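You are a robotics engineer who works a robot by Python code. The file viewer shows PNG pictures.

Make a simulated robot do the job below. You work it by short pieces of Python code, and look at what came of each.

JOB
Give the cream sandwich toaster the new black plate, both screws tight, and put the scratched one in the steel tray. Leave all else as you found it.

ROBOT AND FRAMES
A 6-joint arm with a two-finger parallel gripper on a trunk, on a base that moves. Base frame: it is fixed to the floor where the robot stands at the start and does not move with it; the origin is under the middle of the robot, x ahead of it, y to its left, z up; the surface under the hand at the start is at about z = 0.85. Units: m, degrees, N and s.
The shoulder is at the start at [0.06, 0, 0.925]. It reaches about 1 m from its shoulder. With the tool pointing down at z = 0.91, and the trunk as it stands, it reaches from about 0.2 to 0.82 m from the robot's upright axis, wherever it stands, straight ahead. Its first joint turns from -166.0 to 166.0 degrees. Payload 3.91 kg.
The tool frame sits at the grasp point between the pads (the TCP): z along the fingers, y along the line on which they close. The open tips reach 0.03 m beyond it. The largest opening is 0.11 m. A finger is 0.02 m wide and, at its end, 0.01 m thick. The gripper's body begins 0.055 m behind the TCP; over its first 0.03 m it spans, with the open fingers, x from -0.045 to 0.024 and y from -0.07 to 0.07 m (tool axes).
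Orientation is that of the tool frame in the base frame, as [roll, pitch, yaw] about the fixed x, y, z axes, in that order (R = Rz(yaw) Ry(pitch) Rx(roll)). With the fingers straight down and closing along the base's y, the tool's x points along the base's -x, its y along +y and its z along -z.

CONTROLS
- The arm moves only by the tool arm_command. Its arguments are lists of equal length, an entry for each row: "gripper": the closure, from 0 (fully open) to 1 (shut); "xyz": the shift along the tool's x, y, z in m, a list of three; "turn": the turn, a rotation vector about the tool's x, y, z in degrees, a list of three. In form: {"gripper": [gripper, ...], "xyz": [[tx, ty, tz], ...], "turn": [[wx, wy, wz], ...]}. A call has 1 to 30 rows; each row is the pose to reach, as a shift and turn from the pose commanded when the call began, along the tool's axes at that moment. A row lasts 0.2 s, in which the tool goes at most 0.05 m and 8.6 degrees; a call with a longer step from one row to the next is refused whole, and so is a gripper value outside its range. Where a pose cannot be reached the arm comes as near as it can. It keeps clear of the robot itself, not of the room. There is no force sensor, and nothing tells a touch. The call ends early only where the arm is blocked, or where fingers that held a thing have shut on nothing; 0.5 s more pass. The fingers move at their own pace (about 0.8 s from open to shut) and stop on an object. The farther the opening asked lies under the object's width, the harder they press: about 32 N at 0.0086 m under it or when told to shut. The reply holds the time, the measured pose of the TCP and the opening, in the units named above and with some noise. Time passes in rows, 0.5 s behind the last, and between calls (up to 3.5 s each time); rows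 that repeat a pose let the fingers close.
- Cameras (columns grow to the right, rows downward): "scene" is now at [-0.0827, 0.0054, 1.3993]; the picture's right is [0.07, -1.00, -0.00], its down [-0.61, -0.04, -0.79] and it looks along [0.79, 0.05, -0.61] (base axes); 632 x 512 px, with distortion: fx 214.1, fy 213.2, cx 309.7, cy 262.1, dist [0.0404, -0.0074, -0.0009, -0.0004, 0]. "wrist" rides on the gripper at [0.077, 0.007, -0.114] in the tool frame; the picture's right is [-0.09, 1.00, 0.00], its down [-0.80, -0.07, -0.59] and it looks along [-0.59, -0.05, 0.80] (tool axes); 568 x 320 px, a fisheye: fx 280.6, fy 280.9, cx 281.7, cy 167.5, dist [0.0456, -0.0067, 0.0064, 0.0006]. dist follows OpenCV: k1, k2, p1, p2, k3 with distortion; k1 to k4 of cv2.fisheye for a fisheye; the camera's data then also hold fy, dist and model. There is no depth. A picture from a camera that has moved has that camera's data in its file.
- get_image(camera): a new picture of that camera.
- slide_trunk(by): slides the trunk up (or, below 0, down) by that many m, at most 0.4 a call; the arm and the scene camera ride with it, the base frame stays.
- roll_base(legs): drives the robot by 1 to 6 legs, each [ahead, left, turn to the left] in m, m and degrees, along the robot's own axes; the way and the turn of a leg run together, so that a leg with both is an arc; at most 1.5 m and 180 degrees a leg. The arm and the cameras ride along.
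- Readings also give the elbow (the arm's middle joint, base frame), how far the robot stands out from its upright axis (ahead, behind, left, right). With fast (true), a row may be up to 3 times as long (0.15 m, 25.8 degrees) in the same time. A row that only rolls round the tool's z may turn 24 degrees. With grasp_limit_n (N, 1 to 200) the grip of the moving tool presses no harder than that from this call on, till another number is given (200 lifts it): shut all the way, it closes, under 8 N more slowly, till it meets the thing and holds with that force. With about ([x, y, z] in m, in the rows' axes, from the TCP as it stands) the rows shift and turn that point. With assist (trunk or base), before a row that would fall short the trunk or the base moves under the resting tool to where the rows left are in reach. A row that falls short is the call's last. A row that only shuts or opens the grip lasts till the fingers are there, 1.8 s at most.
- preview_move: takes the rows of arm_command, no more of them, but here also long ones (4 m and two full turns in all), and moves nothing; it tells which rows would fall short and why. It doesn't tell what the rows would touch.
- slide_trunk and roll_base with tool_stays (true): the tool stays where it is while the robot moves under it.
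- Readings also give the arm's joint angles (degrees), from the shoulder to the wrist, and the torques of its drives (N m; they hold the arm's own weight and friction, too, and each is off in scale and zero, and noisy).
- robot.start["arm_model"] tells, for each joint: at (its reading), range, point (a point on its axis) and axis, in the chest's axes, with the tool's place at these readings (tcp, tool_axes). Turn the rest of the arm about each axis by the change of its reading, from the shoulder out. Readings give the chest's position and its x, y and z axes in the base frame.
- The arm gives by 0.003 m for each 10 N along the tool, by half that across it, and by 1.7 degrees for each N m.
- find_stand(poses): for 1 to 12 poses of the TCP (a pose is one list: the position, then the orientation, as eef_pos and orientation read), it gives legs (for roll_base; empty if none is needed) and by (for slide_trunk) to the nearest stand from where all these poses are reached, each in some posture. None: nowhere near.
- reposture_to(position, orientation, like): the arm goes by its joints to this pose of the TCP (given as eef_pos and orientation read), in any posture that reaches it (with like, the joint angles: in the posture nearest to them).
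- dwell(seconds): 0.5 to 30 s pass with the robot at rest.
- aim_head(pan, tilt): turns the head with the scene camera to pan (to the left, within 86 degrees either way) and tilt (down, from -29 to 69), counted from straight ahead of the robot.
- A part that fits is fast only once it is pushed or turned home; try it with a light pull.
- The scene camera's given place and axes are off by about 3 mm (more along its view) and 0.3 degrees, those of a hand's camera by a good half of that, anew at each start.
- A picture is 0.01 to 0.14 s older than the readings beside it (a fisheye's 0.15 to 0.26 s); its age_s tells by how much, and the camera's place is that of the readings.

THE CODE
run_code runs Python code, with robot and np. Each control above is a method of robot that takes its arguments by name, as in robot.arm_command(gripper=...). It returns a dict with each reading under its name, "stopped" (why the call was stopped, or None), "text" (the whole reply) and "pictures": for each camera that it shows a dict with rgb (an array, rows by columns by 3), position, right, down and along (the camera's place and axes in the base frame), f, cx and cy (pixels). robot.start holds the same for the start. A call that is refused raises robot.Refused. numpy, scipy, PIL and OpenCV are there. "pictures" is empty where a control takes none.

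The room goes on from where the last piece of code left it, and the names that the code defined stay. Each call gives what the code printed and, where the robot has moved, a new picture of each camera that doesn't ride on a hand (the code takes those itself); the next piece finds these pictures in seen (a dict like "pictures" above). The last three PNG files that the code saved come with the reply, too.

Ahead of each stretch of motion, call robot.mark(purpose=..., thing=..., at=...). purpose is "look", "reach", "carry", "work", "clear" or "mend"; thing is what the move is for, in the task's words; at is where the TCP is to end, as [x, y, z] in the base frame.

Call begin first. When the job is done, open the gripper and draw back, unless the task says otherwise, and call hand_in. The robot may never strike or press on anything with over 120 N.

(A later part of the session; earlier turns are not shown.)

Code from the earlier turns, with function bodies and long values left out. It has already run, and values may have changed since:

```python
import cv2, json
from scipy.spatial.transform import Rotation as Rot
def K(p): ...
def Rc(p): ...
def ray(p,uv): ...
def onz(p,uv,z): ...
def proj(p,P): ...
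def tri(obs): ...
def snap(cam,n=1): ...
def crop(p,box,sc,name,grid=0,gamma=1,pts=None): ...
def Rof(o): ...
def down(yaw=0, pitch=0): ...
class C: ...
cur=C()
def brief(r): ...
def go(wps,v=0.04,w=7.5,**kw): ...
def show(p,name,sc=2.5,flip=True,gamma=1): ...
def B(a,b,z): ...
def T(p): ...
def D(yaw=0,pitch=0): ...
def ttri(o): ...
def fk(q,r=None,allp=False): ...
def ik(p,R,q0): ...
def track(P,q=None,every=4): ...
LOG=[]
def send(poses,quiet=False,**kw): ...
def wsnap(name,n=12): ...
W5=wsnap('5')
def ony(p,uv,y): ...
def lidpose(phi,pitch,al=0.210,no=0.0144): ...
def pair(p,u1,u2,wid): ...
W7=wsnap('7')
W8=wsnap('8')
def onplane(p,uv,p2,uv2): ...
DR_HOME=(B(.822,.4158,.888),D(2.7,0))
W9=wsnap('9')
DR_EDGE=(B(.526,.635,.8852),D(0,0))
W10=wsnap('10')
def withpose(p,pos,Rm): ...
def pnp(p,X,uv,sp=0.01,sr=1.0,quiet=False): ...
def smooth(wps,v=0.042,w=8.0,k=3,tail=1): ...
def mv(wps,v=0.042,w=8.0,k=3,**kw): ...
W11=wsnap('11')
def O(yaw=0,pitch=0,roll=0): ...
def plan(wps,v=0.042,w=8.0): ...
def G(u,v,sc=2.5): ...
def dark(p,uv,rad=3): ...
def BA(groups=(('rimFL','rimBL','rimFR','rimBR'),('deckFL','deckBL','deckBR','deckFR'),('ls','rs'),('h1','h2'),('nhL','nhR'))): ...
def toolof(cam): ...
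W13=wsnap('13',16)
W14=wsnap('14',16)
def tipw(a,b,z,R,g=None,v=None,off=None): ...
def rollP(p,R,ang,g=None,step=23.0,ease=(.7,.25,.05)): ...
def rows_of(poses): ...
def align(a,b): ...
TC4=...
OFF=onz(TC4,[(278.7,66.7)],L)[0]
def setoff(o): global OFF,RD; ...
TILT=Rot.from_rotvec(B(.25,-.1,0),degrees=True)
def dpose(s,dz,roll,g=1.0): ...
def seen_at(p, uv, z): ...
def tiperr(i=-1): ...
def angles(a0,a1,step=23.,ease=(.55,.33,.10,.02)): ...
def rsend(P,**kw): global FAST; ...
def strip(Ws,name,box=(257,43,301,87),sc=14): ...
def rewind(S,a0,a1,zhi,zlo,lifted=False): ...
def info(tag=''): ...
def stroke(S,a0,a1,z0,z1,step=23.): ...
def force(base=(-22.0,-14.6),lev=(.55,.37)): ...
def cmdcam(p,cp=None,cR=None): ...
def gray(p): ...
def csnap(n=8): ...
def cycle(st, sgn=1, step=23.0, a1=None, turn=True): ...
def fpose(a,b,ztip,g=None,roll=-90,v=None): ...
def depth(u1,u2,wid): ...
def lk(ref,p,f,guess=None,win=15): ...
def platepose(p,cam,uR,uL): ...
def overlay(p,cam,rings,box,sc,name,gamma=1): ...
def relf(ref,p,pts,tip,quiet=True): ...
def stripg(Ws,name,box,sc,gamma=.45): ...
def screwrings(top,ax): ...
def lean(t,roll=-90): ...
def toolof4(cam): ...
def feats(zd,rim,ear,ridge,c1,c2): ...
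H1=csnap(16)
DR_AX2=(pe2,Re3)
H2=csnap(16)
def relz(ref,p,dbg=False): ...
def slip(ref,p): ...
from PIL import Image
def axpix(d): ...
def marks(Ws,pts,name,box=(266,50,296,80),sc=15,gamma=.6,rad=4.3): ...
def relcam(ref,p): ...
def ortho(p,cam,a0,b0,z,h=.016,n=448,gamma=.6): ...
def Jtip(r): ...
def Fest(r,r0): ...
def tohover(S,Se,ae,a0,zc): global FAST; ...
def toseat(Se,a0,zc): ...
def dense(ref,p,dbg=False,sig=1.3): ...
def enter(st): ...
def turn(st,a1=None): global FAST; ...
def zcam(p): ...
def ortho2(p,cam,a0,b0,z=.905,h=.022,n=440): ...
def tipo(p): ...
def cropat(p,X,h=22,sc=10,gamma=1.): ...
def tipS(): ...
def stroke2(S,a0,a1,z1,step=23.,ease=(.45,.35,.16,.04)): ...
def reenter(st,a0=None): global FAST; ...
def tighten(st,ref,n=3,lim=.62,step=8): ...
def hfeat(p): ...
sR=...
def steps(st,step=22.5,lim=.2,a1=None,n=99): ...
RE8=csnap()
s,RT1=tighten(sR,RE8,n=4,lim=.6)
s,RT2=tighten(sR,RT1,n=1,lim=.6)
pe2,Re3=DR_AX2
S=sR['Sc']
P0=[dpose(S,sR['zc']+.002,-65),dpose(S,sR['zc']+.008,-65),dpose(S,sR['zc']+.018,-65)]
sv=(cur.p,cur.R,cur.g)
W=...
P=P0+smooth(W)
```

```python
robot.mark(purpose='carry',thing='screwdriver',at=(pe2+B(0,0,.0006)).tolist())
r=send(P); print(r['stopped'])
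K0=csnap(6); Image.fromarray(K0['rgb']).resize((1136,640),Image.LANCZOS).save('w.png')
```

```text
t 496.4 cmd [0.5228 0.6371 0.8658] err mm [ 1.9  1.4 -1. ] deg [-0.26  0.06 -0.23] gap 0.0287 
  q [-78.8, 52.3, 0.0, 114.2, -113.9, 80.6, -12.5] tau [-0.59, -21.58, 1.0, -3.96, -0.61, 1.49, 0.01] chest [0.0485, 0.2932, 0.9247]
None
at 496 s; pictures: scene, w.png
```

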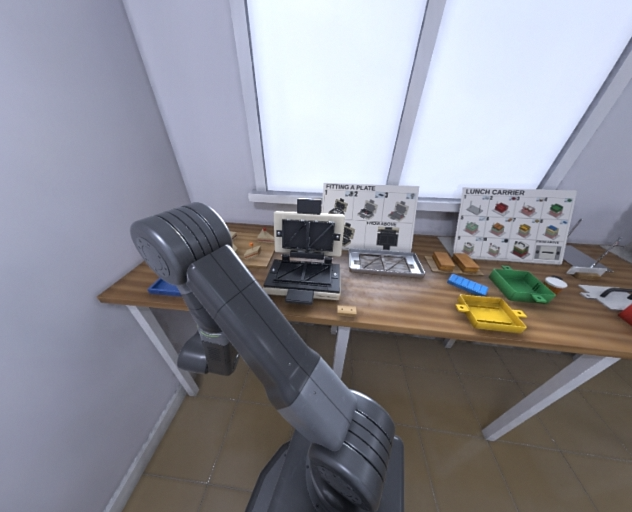

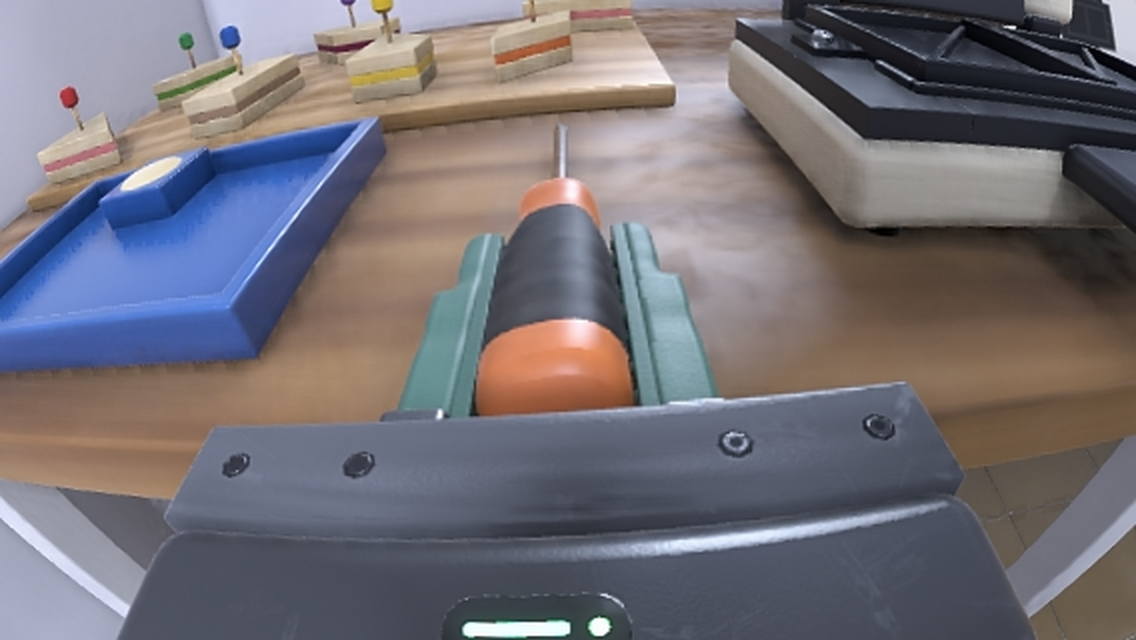

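```python
K0=csnap(16)
marks([W14,H2,K0],[None]*3,'s.png',box=(388,2,433,40),sc=10,gamma=.7)
```

```text
at 496 s; pictures: s.png
```

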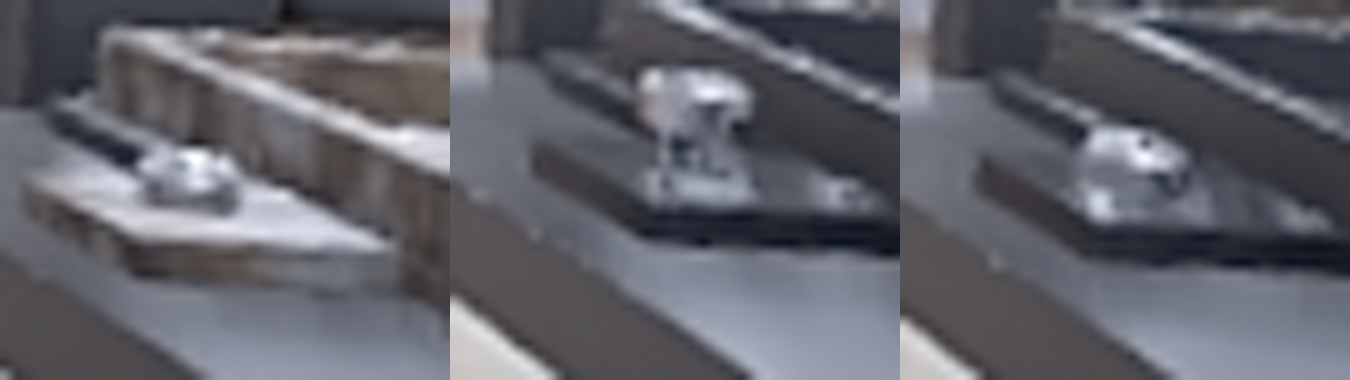

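```python
qa=np.array([-79.5,44,0,116,-112,75,-18.]); qb=np.array([-35.0,38.8,0,30.7,-5.6,96.3,20.0])
def Rq(f): return fk(qa+(qb-qa)*f,cur.r)
for f in (0,.25,.5,.75,1):
    p_,R_=Rq(f); print(f,T(p_).round(3),T(R_.apply([1,0,0])).round(2),T(R_.apply([0,0,1])).round(2))
pe=cur.p.copy()
W=[(pe+B(0,0,.012),Re3,.55,.012),(pe+B(0,0,.05),Re3,.5,.03),(B(.56,.57,1.03),O(0,58,-120),.35),(B(.66,.47,1.17),O(0,32,-55),.15),(B(.765,.415,1.20),O(0,18,-12),0),(B(.795,.408,1.18),D(0,15),0,.025)]
sv=cur.g; cur.g=.58; P=smooth(W); cur.g=sv
print(len(P)); track(P,every=2)
print(robot.preview_move(**rows_of(P[:30]))['text'][:300])
```

```text
0 [0.517 0.636 0.909] [ 0.12 -0.01  0.99] [ 0.99  0.03 -0.12]
0.25 [0.644 0.567 0.983] [-0.18 -0.56  0.81] [ 0.84 -0.52 -0.18]
0.5 [0.713 0.486 1.032] [-0.63 -0.68  0.37] [ 0.48 -0.72 -0.5 ]
0.75 [0.759 0.438 1.084] [-0.92 -0.39 -0.05] [ 0.25 -0.48 -0.84]
1 [0.795 0.413 1.179] [-0.96 -0.   -0.26] [ 0.26 -0.   -0.96]
30
0 [0.523 0.637 0.871] [ -79.   51.    0.  115. -114.   80.  -13.] 0.0
2 [0.524 0.635 0.909] [ -79.   45.    0.  115. -112.   77.  -16.] 0.0
4 [0.531 0.622 0.942] [ -78.   38.    0.  115. -107.   71.  -13.] 0.0
6 [0.54  0.606 0.969] [ -77.   31.    0.  114. -100.   63.   -9.] 0.0
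8 [0.549 0.59  0.996] [-74.  25.   0. 113. -92.  56.  -6.] 0.0
10 [0.558 0.574 1.023] [-72.  19.   0. 111. -82.  49.  -6.] 0.0
12 [0.577 0.553 1.054] [-69.  16.   0. 105. -68.  48.  -9.] 0.0
14 [0.599 0.531 1.085] [-65.  14.   0.  98. -53.  51. -13.] 0.0
16 [0.622 0.508 1.116] [-61.  14.   0.  89. -40.  56. -15.] 0.0
18 [0.644 0.486 1.148] [-55.  14.   0.  79. -28.  63. -15.] 0.0
20 [0.672 0.464 1.172] [-49.  17.   0.  69. -19.  70. -12.] 0.0
22 [0.707 0.445 1.184] [-44.  22.   0.  58. -14.  78.  -4.] 0.0
24 [0.744 0.426 1.194] [-39.  29.   0.  45. -10.  87.   4.] 0.0
26 [0.781 0.412 1.188] [-36.  36.   0.  34.  -6.  95.  15.] 0.0
28 [0.794 0.408 1.18 ] [-34.  39.   0.  31.  -5.  97.  19.] 0.0
29 [0.795 0.408 1.18 ] [-34.  39.   0.  30.  -5.  97.  20.] 0.0
every row is in reach
at 496 s; pictures: scene
```

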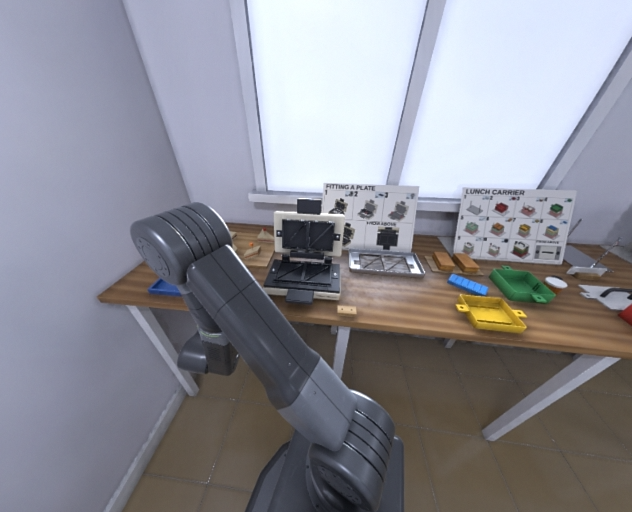

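```python
robot.mark(purpose='clear',thing='screwdriver',at=(pe+B(0,0,.05)).tolist())
r=send([(pe,Re3,.58)]); print(r['stopped'])
K1=csnap(4); Image.fromarray(K1['rgb']).resize((1136,640),Image.LANCZOS).save('w.png')
```

```text
t 497.2 cmd [0.5228 0.6371 0.8658] err mm [ 0.5  1.  -0.8] deg [-0.29  0.06 -0.03] gap 0.0466 
  q [-78.7, 52.2, 0.0, 114.2, -114.0, 80.5, -12.6] tau [-1.28, -21.33, 1.06, -4.02, -0.52, 1.25, -0.04] chest [0.0484, 0.2931, 0.9247]
None
at 497 s; pictures: scene, w.png
```

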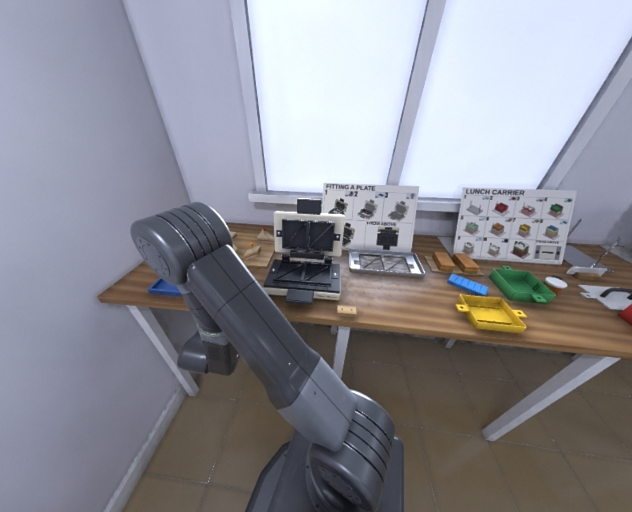

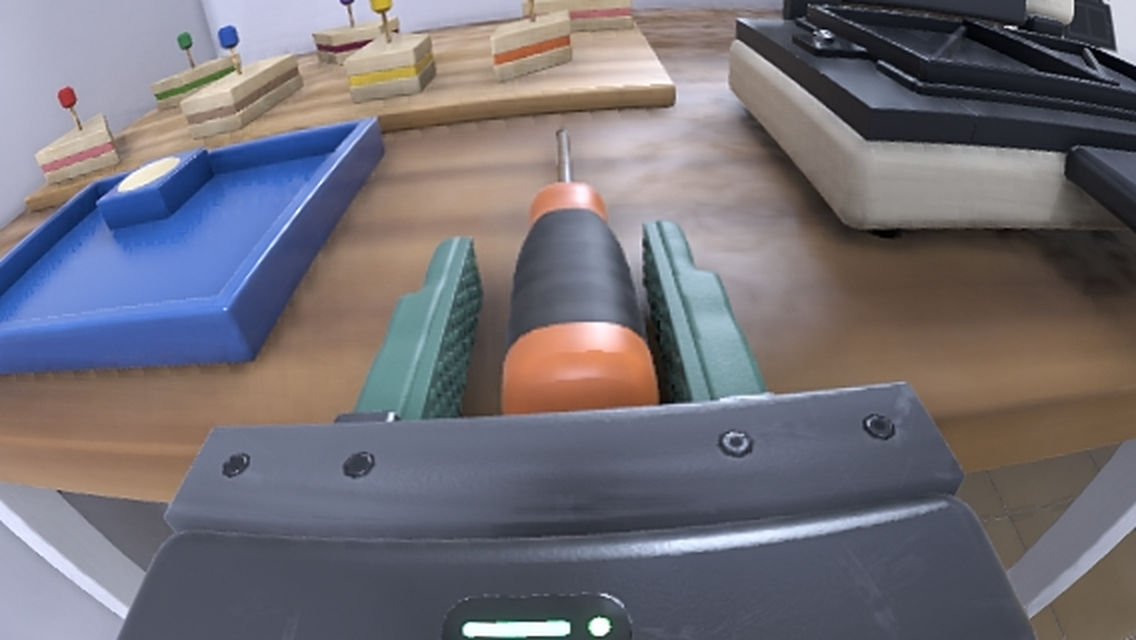

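```python
W=[(pe+B(0,-.003,.012),Re3,.5,.012),(pe+B(0,-.004,.05),Re3,.48,.03),(B(.56,.57,1.03),O(0,58,-120),.35),(B(.66,.47,1.17),O(0,32,-55),.15),(B(.765,.415,1.20),O(0,18,-12),0),(B(.795,.408,1.18),D(0,15),0,.025)]
P=smooth(W); print(len(P))
robot.mark(purpose='reach',thing='toaster lid',at=B(.795,.408,1.18).tolist())
r=send(P); print(r['stopped'])
K2=csnap(6); Image.fromarray(np.vstack([W5['rgb'],K2['rgb']])).resize((994,1120),Image.LANCZOS).save('w.png')
Image.fromarray(snap('scene',4)['rgb'][170:340,130:440]).resize((1240,680),Image.LANCZOS).save('s.png')
for phi in (104,105,106): print(phi,T(lidpose(phi,8,al=.21)[0]),T(lidpose(phi,8,al=.206)[0]))
```

```text
30
t 504.3 cmd [0.795 0.408 1.18 ] err mm [ 1.9  2.6 -0.1] deg [-0.19 -0.2   0.05] gap 0.1098 
  q [-34.9, 38.8, 0.0, 30.2, -5.6, 96.7, 20.0] tau [-0.68, -24.86, 0.69, -14.56, -1.48, -0.2, -0.03] chest [0.0491, 0.2931, 0.9254]
None
104 [0.8001 0.4085 1.1351] [0.7991 0.4085 1.1312]
105 [0.8036 0.4085 1.1339] [0.8025 0.4085 1.1301]
106 [0.807  0.4085 1.1327] [0.8059 0.4085 1.1289]
at 504 s; pictures: scene, w.png, s.png
```

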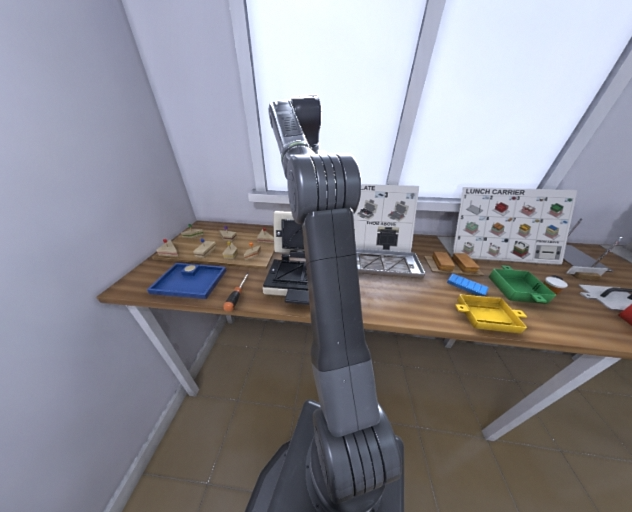

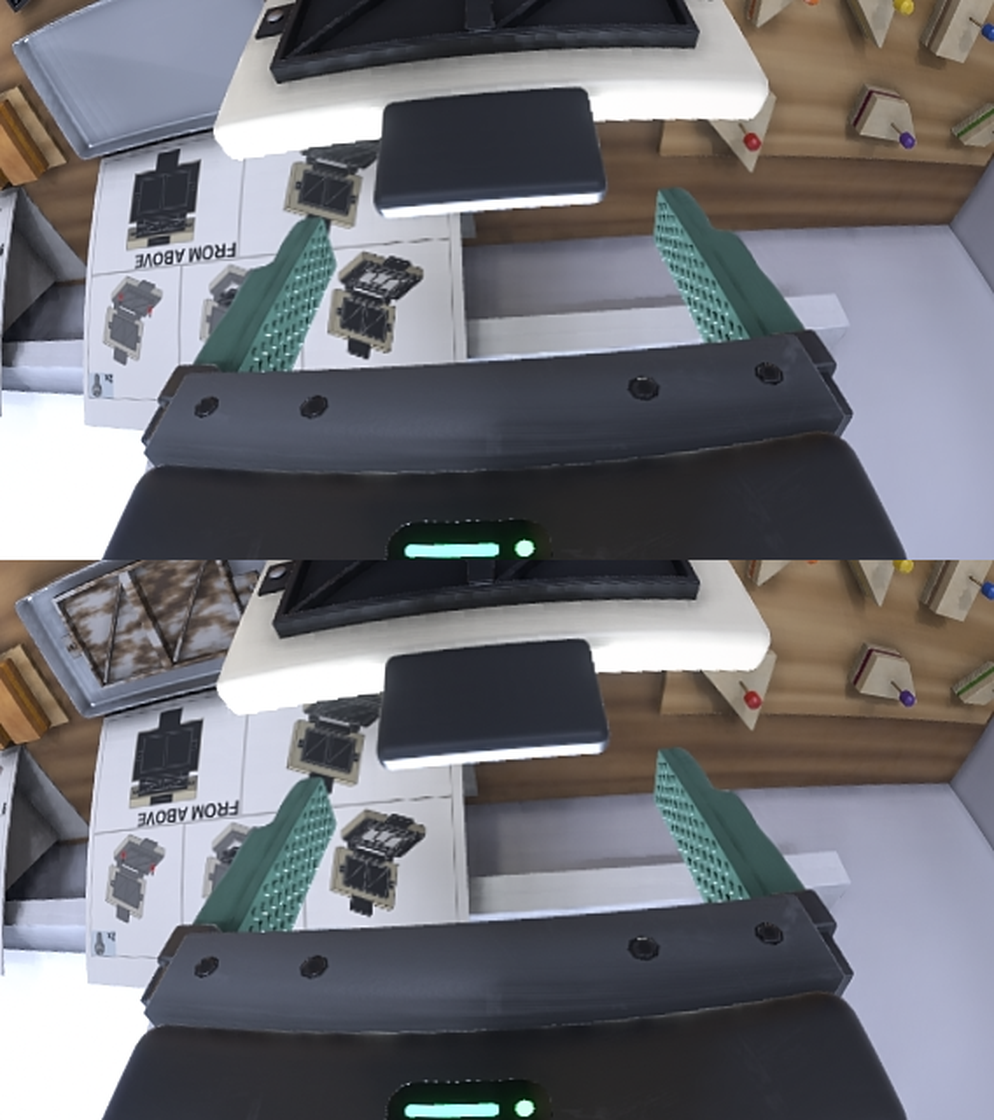

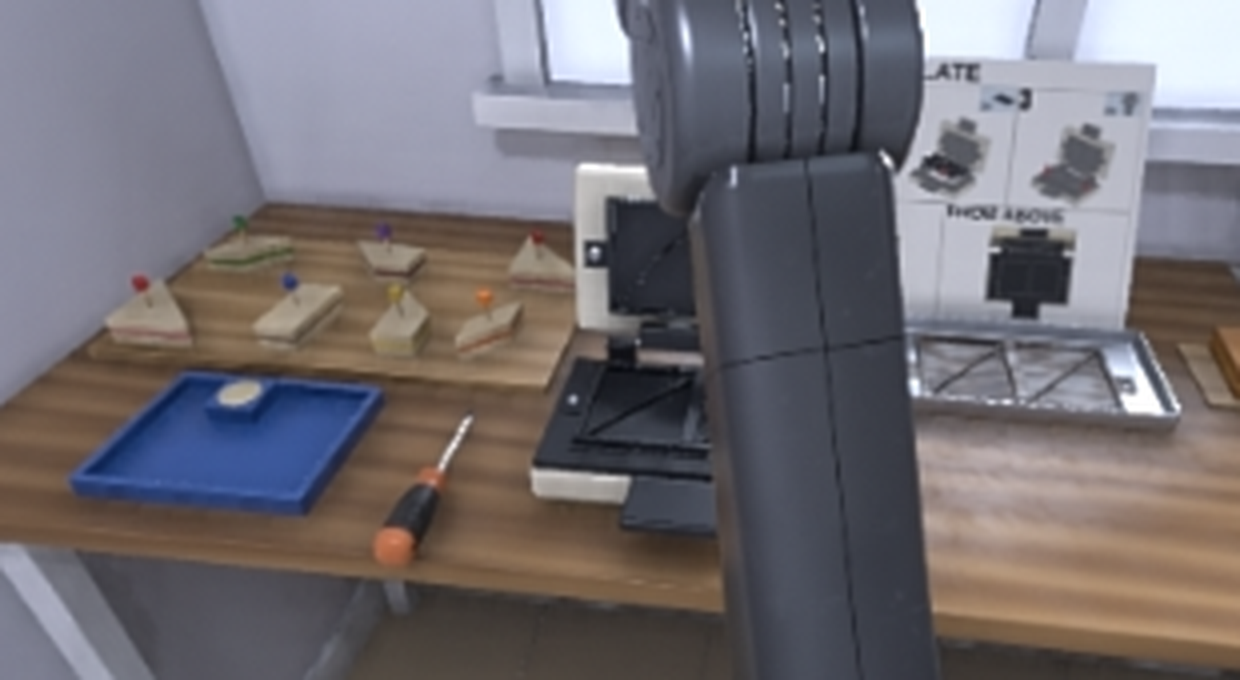

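```python
pl,Rl=lidpose(104.7,8,al=.209); pl=pl+B(0,-.001,0)
robot.mark(purpose='reach',thing='toaster lid',at=pl.tolist())
P=smooth([(pl,Rl,0,.02)]); P+=[(pl,Rl,1.0)]
r=send(P,grasp_limit_n=8); print(r['stopped'])
K3=csnap(4); Image.fromarray(np.vstack([W11['rgb'],K3['rgb']])).resize((994,1120),Image.LANCZOS).save('w.png')
```

```text
t 507.4 cmd [0.8023 0.4075 1.1333] err mm [-0.1  3.6 -0.7] deg [-0.   0.3  0.2] gap 0.0897 
  q [-33.6, 43.0, 0.0, 29.4, -2.6, 100.2, 19.3] tau [1.02, -25.85, 0.72, -14.88, -2.49, -0.25, -0.08] chest [0.0489, 0.2936, 0.9254]
None
at 507 s; pictures: scene, w.png
```

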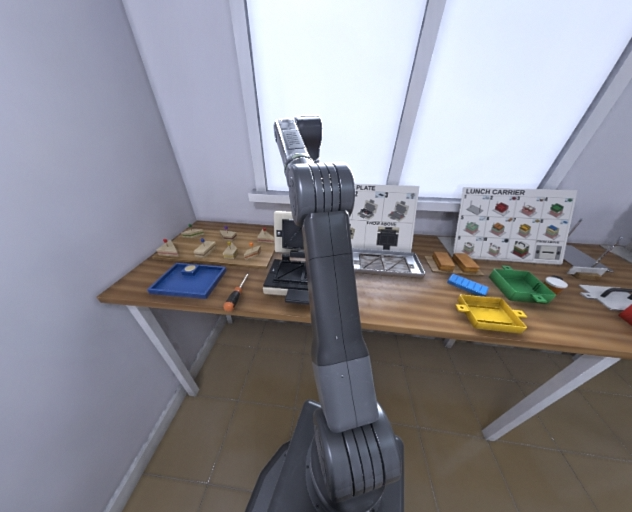

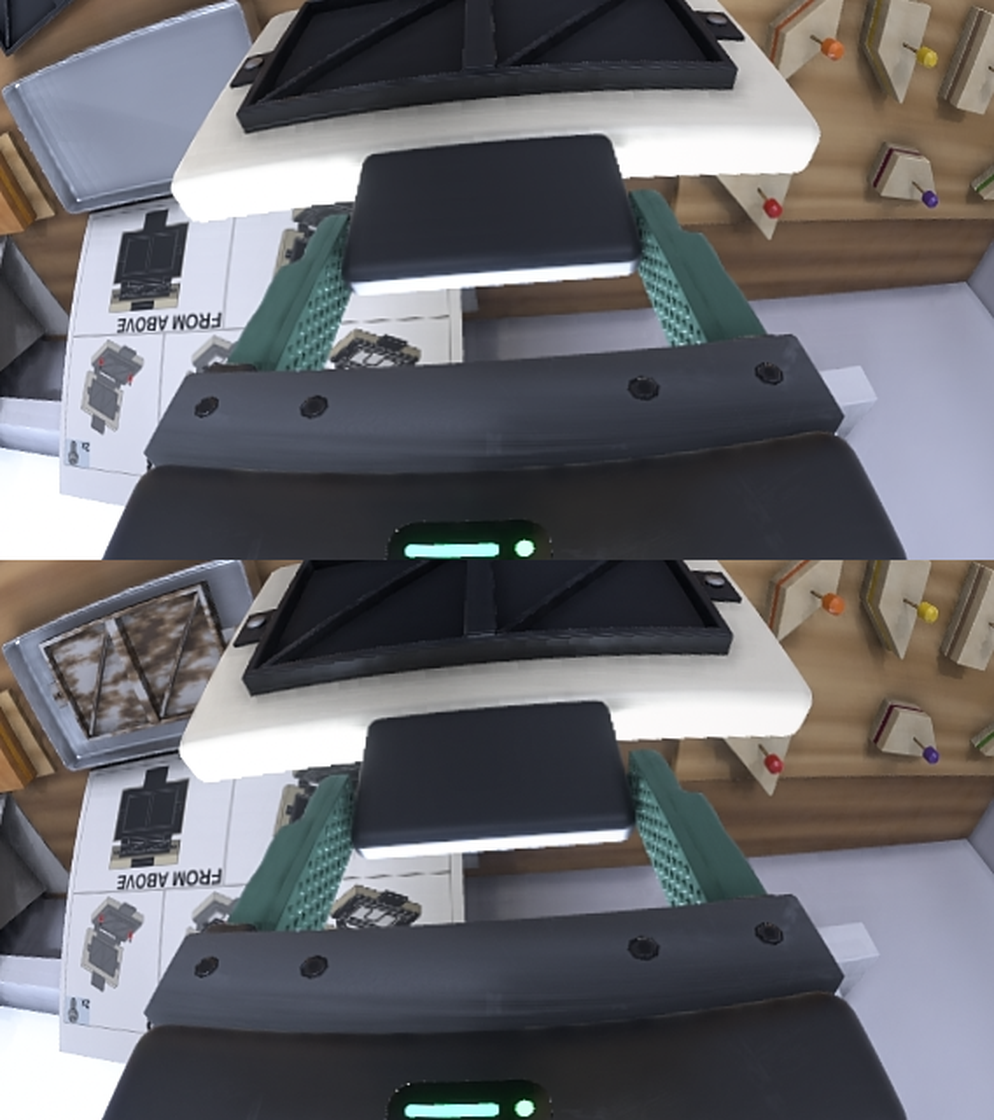

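```python
A=angles(104.7,1.2,6.6,(.35,.35,.2,.1)); P=[lidpose(f,8,al=.209)+(1.0,) for f in A]; print(len(P))
robot.mark(purpose='work',thing='toaster lid',at=P[-1][0].tolist())
r=send(P); print(r['stopped'])
K4=csnap(4); Image.fromarray(np.vstack([W7['rgb'],K4['rgb']])).resize((994,1120),Image.LANCZOS).save('w.png')
Sx=snap('scene',6); Image.fromarray(Sx['rgb'][170:340,130:440]).resize((1240,680),Image.LANCZOS).save('s.png')
```

```text
19
t 511.5 cmd [0.5266 0.4085 0.9536] err mm [-2.6  1.3  0.5] deg [-0.   0.1  0.2] gap 0.0898 
  q [-49.3, 12.6, 0.0, 103.5, -5.4, 57.5, 38.2] tau [-1.17, -11.0, 0.89, -16.17, -1.78, -1.54, 0.02] chest [0.0472, 0.291, 0.924]
None
at 512 s; pictures: scene, w.png, s.png
```

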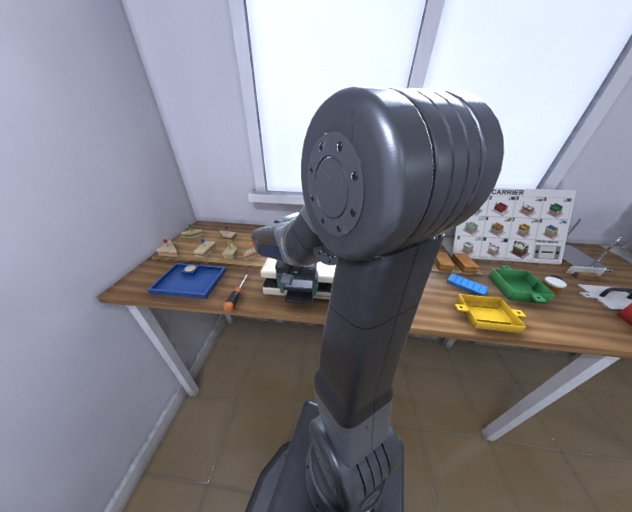

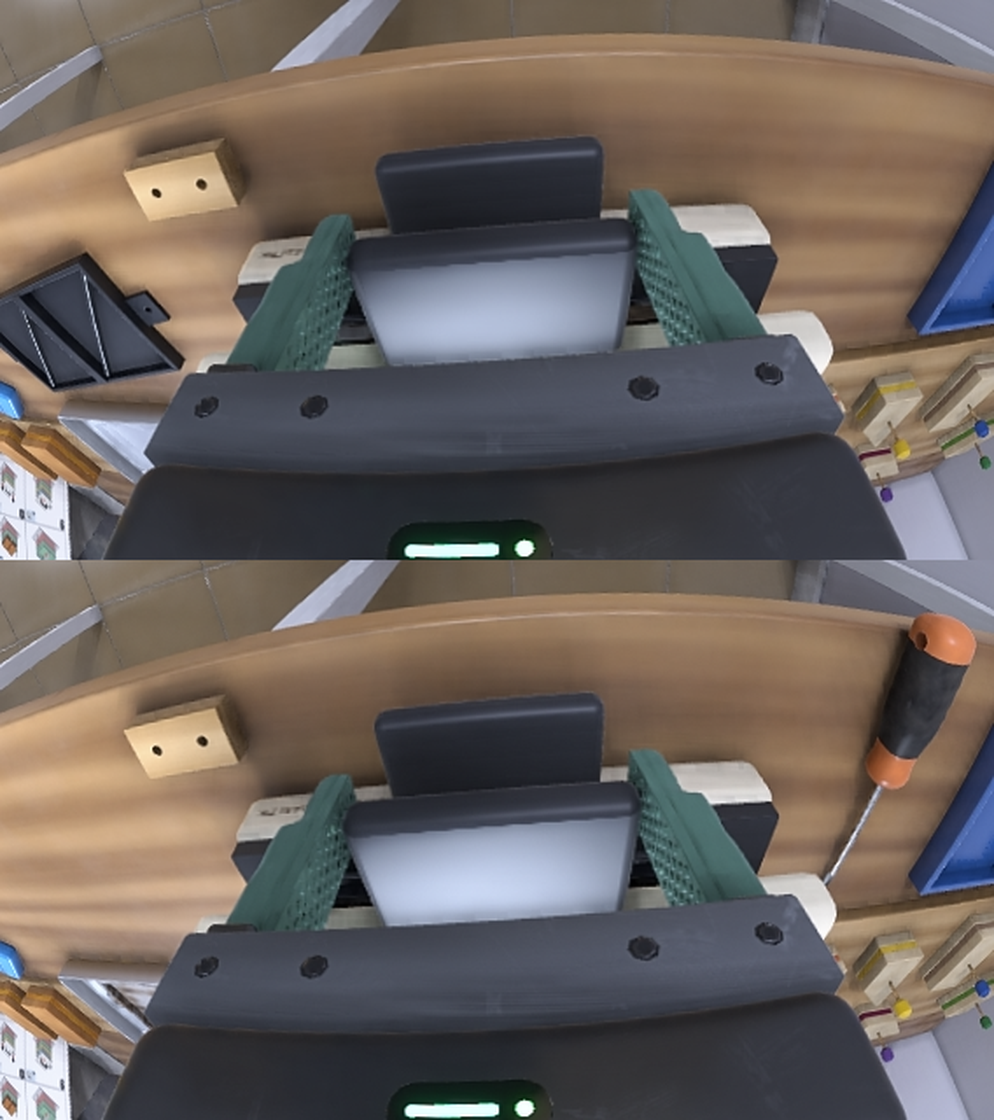

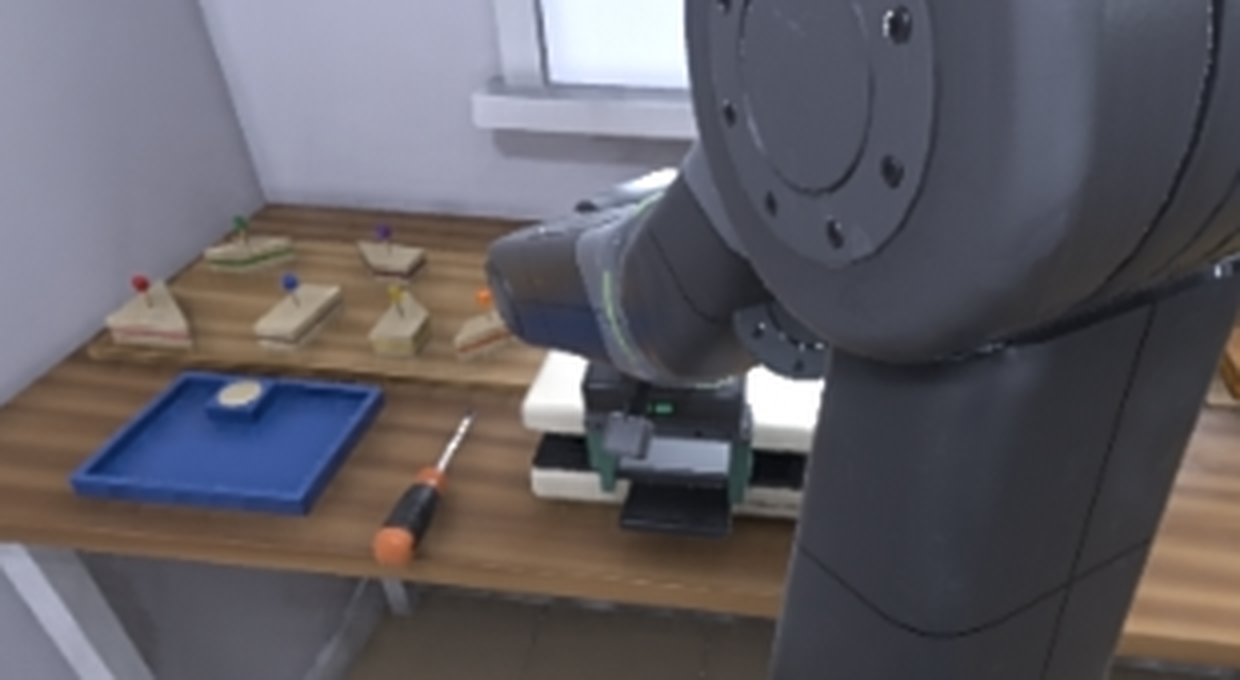

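```python
print(seen_at(K4,np.array([[538.9,45.7]]),.866),seen_at(K4,np.array([[508.6,117.1]]),.862),seen_at(K4,np.array([[474.3,182.9]]),.856))
def orange(p,box):
    im=p['rgb'][box[1]:box[3],box[0]:box[2]].astype(float); m=((im[...,0]>1.45*im[...,1])&(im[...,0]-im[...,2]>60)).astype(np.uint8)
    n,l,st,c=cv2.connectedComponentsWithStats(m); k=np.argsort(-st[1:,4])[:2]+1; c=c[k]+box[:2]; return c[np.argsort(c[:,1])],st[k,4]
for p in (W10,K4):
    c,a=orange(p,(440,0,568,160)); print(c,a,seen_at(p,c[:1],.867),seen_at(p,c[1:],.862))
Image.fromarray(np.vstack([np.hstack([W10['rgb'],K4['rgb']]),np.hstack([W8['rgb'],W9['rgb']])])).save('w.png')
```

```text
[[0.496  0.6343 0.866 ]] [[0.5757 0.6356 0.862 ]] [[0.6812 0.6398 0.856 ]]
[[513.2742  27.7452]
 [487.8849  98.3041]] [569 365] [[0.4894 0.6282 0.867 ]] [[0.5715 0.6291 0.862 ]]
[[539.6667  44.3544]
 [507.0128 118.3291]] [663 392] [[0.4943 0.6335 0.867 ]] [[0.5772 0.6341 0.862 ]]
at 512 s; pictures: w.png
```

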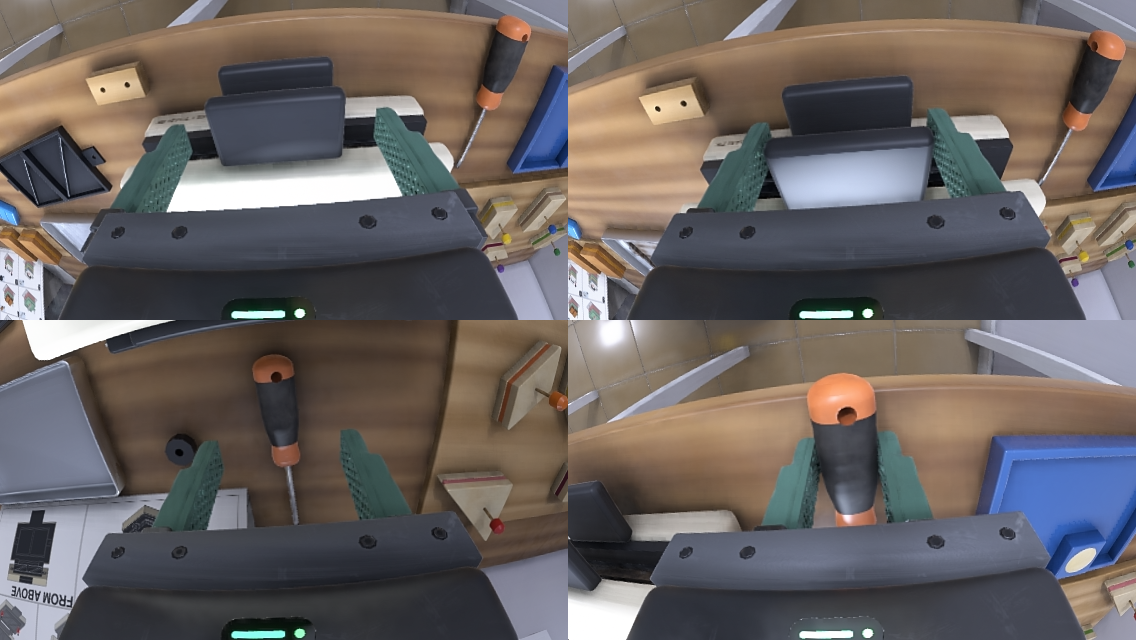

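```python
p0=cur.p.copy(); R0=cur.R
robot.mark(purpose='clear',thing='toaster lid',at=(p0+B(-.006,0,.04)).tolist())
r=send([(p0,R0,0.0)],grasp_limit_n=25)
robot.mark(purpose='reach',thing='screwdriver',at=B(.526,.633,.93).tolist())
r=mv([(p0+B(-.008,0,.045),R0,0,.025),(B(.515,.50,1.005),D(0,5),.15),(B(.522,.625,.985),D(0,0),.45),(B(.526,.633,.93),D(0,0),.45,.028)]); print(r['stopped'])
K5=csnap(10); Image.fromarray(K5['rgb']).resize((1136,640),Image.LANCZOS).save('w.png')
marks([W13,H1,K0,K1],[None]*4,'s.png',box=(225,50,345,215),sc=3,gamma=.8)
```

```text
t 513.1 cmd [0.5266 0.4085 0.9536] err mm [0.5 2.6 0.6] deg [ 0.   0.1 -0.3] gap 0.11 
  q [-49.2, 13.0, 0.0, 103.1, -5.5, 57.6, 38.7] tau [-0.96, -11.49, 0.65, -12.39, -1.32, -0.15, -0.05] chest [0.0471, 0.2926, 0.9242]
t 516.0 cmd [0.526 0.633 0.93 ] err mm [1.2 2.6 1.3] deg [-0.   0.1  0. ] gap 0.0609 
  q [-67.6, 33.2, 0.0, 77.9, 0.1, 69.0, 54.1] tau [-1.29, -20.39, 0.66, -12.04, -1.27, -0.06, -0.13] chest [0.0476, 0.293, 0.9248]
None
at 516 s; pictures: scene, w.png, s.png
```

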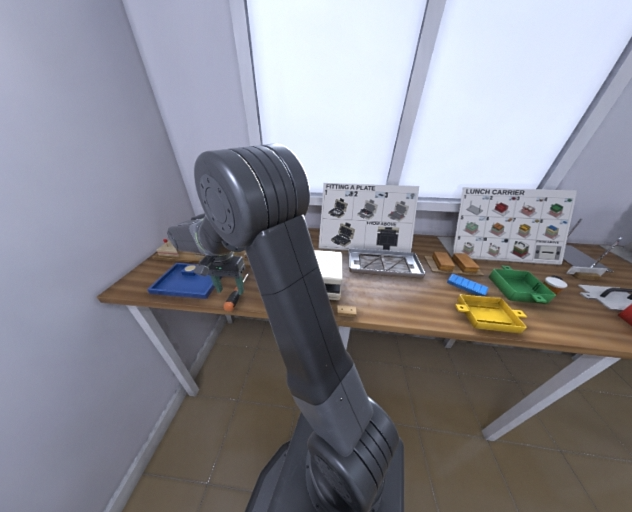

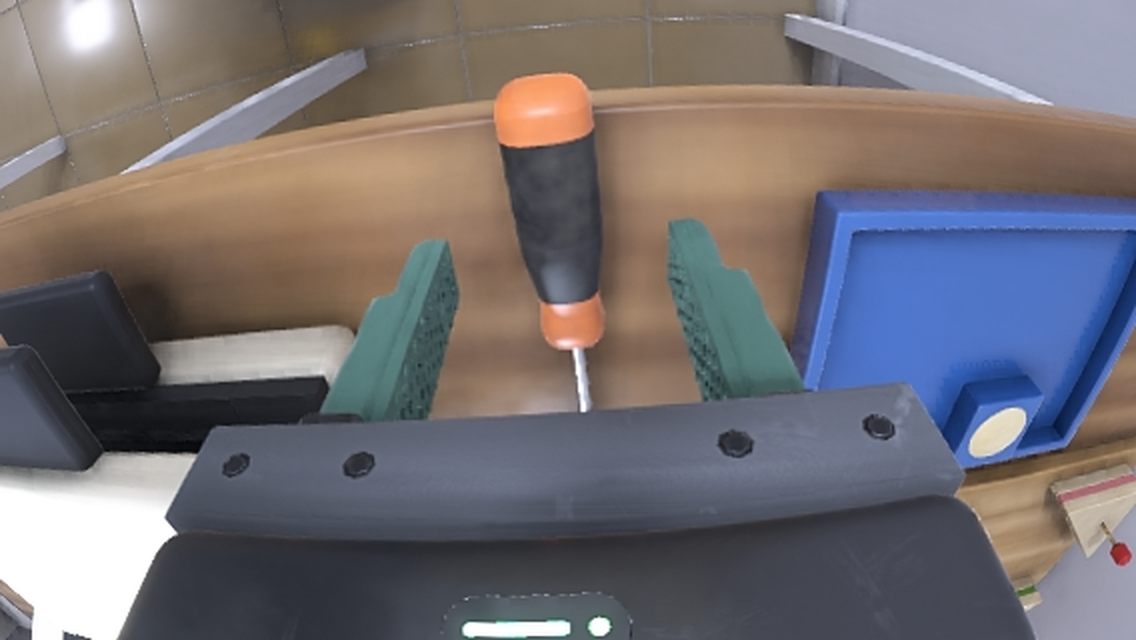

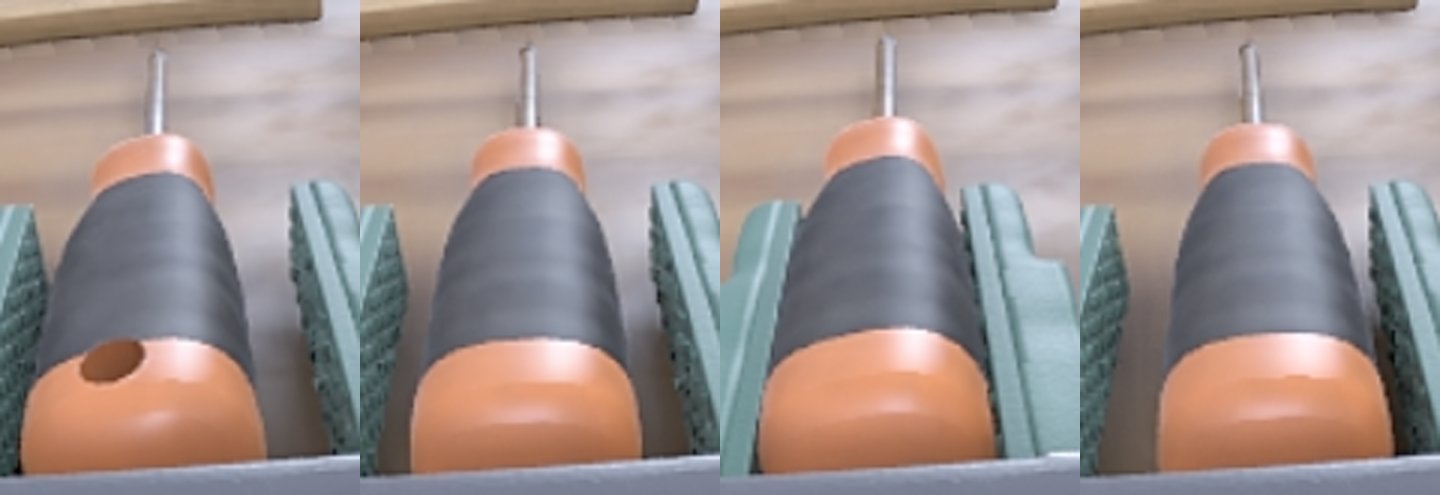

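```python
c,a=orange(K5,(230,20,330,190)); print(c,a)
print(seen_at(K5,np.array([[272.5,60.]]),.872),seen_at(K5,np.array([[276.5,95.]]),.867),seen_at(K5,np.array([[286.5,162.]]),.864),seen_at(K5,np.array([[292.5,203.]]),.859))
P_,R_=fk(cur.r['joint angles'],cur.r); print(T(P_-cur.p)*1e3)
```

```text
[[270.7828  55.141 ]
 [286.832  160.971 ]] [1312  482]
[[0.4929 0.6313 0.872 ]] [[0.5185 0.6312 0.867 ]] [[0.576  0.6333 0.864 ]] [[0.6257 0.635  0.859 ]]
[0.1534 2.6004 0.103 ]
at 516 s; pictures: none, as the robot has not moved
```

```python
bh=.6312
W=[fpose(.522,bh-.046,.894,.6,0,.025),fpose(.522,bh-.047,.8793,.6,0,.012),fpose(.522,bh+.008,.8793,.6,0,.009),fpose(.526,bh+.025,.892,.45,0,.012)]
P=smooth(W,k=2); print(len(P)); 
for p,R,g in P: print(T(p+R.apply([0,0,.03])).round(4),round(g,2))
robot.mark(purpose='work',thing='screwdriver',at=P[-1][0].tolist())
r=send(P); print(r['stopped'])
K6=csnap(8); Image.fromarray(K6['rgb']).resize((1136,640),Image.LANCZOS).save('w.png')
```

```text
14
[0.5247 0.6171 0.898 ] 0.5
[0.5229 0.5955 0.8953] 0.57
[0.5222 0.5866 0.8873] 0.59
[0.522  0.5878 0.8812] 0.6
[0.522  0.5945 0.8795] 0.6
[0.522  0.6026 0.8793] 0.6
[0.522  0.6109 0.8793] 0.6
[0.522  0.6193 0.8793] 0.6
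[0.522  0.6276 0.8793] 0.6
[0.522  0.6359 0.8793] 0.6
[0.5234 0.6445 0.8836] 0.55
[0.5253 0.6531 0.8897] 0.48
[0.5259 0.6558 0.8917] 0.45
[0.526  0.6562 0.892 ] 0.45
t 519.4 cmd [0.5259 0.6561 0.922 ] err mm [-0.4  2.2  1.7] deg [-0.15 -0.1  -0.2 ] gap 0.0609 
  q [-69.2, 35.4, 0.0, 75.6, -0.2, 68.7, 56.0] tau [-1.27, -22.37, 0.76, -12.48, -1.41, -0.09, 0.01] chest [0.0476, 0.293, 0.9248]
None
at 519 s; pictures: scene, w.png
```

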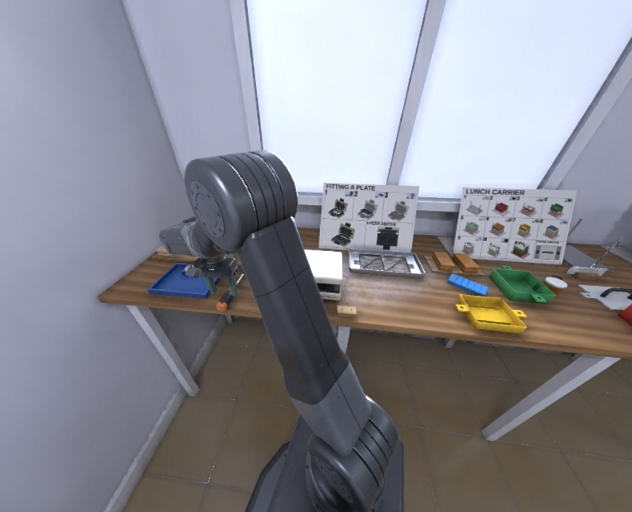

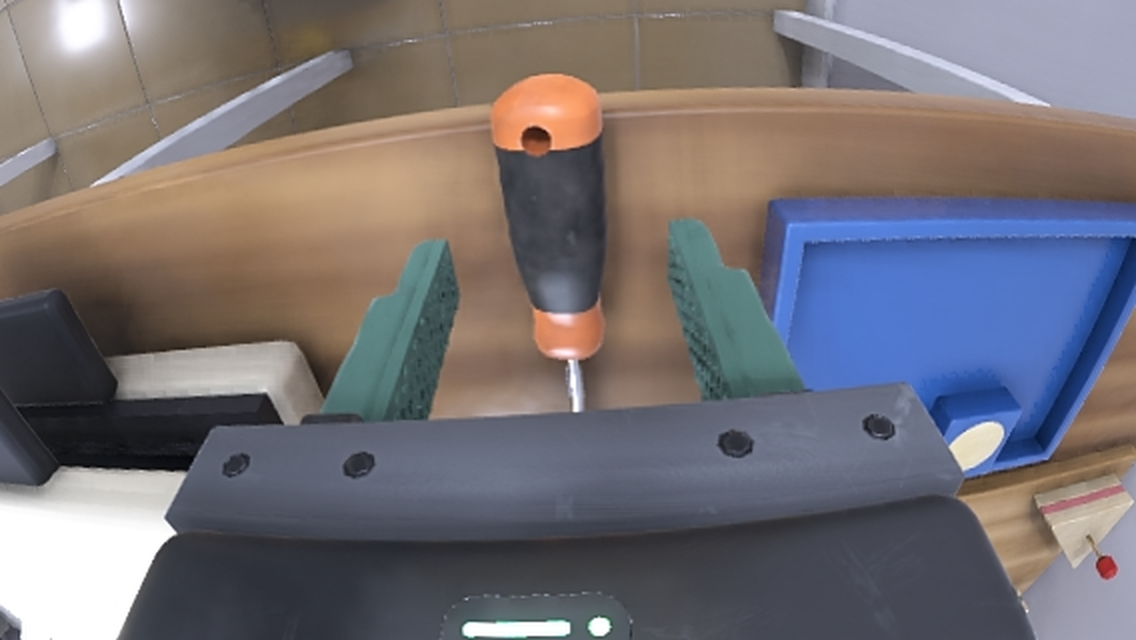

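```python
pts=[seen_at(K6,np.array([uv]),z)[0] for uv,z in (([273.5,60.],.868),([277,100.],.865),([284.5,167.],.862),([288.5,203.],.858))]; print(np.round(pts,4))
print(np.degrees(np.arctan2(pts[3][1]-pts[0][1],pts[3][0]-pts[0][0])))
c8,_=orange(W8,(230,20,330,190)); c6,_=orange(K6,(230,20,330,190))
print(seen_at(W8,c8[:1],.87),seen_at(W8,c8[1:],.866)); print(seen_at(K6,c6[:1],.87),seen_at(K6,c6[1:],.866))
for cp,cR,r in LOG:
    if r['time_s'] in (31.6,35.4,40.7,41.6,42.8,516.0,519.4):
        P_,R_=fk(r['joint angles'],r); print(r['time_s'],T(cp).round(4),(T(P_-cp)*1e3).round(1),(T(np.array(r['eef_pos'])-cp)*1e3).round(1),r['joint torques'])
print(T(TILT.as_rotvec(degrees=True)))
```

```text
[[0.492  0.6555 0.868 ]
 [0.5196 0.6549 0.865 ]
 [0.5764 0.655  0.862 ]
 [0.6188 0.6551 0.858 ]]
-0.18338297847045154
[[0.7882 0.4114 0.87  ]] [[0.8708 0.4182 0.866 ]]
[[0.4895 0.6552 0.87  ]] [[0.5723 0.6554 0.866 ]]
31.6 [0.815 0.418 0.985] [-0.9  2.6 -1.7] [ 0.8  1.1 -2.7] [-1.07, -29.02, 0.53, -14.49, -1.42, -0.02, -0.09]
35.4 [0.822  0.4158 0.888 ] [-0.7  2.3 -1. ] [-0.7  2.3 -1.7] [-1.15, -30.53, 0.74, -14.15, -1.39, 0.02, -0.08]
40.7 [0.526 0.635 0.9  ] [-1.1  2.3 -1. ] [ 0.4  2.  -0.2] [-0.67, -21.16, 0.96, -12.39, -1.38, 0.0, -0.11]
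41.6 [0.526  0.635  0.8852] [-0.8  1.2  0.1] [1.3 2.2 1. ] [-0.93, -22.59, 0.55, -11.81, -1.3, -0.19, -0.04]
42.8 [0.526  0.635  0.8852] [-1.   2.4 -0.3] [0.4 3.6 0.2] [-1.62, -21.99, 0.67, -11.21, -1.3, -0.07, -0.02]
516.0 [0.526 0.633 0.93 ] [0.2 2.6 0.1] [1.2 2.6 1.3] [-1.29, -20.39, 0.66, -12.04, -1.27, -0.06, -0.13]
519.4 [0.5259 0.6561 0.922 ] [-0.3  2.3  1.2] [-0.4  2.2  1.7] [-1.27, -22.37, 0.76, -12.48, -1.41, -0.09, 0.01]
[ 0.25 -0.1   0.  ]
at 519 s; pictures: none, as the robot has not moved
```

```python
def hpose(a,b,z,yaw,tilt,back=0.):
    R=D(yaw,0); R=Rot.from_rotvec(-R.apply([1,0,0])*np.radians(tilt))*R
    return B(a,b,z)-R.apply([0,0,.0225+back]),R
pg,Rg=hpose(.5245,.655,.8645,0,10); print(T(pg),T(Rg.apply([0,0,1])))
robot.mark(purpose='reach',thing='screwdriver',at=pg.tolist())
P=smooth([hpose(.5245,.655,.8645,0,10,.018)+(.55,.015),(pg,Rg,.58,.012)],k=2)+[(pg,Rg,1.0)]
r=send(P,grasp_limit_n=25); print(r['stopped'])
K7=csnap(4); Image.fromarray(np.vstack([W9['rgb'],K7['rgb']])).resize((994,1120),Image.LANCZOS).save('w.png')
```

```text
[0.5245 0.6511 0.8867] [ 0.      0.1736 -0.9848]
t 521.7 cmd [0.5245 0.6511 0.8867] err mm [0.2 3.  1.3] deg [-0.1  0.1 -0.1] gap 0.0314 
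  q [-66.6, 34.7, 0.0, 82.6, 7.4, 55.0, 49.4] tau [-1.02, -21.03, 0.76, -12.13, -1.33, -0.15, 0.04] chest [0.0477, 0.293, 0.9248]
None
at 522 s; pictures: scene, w.png
```

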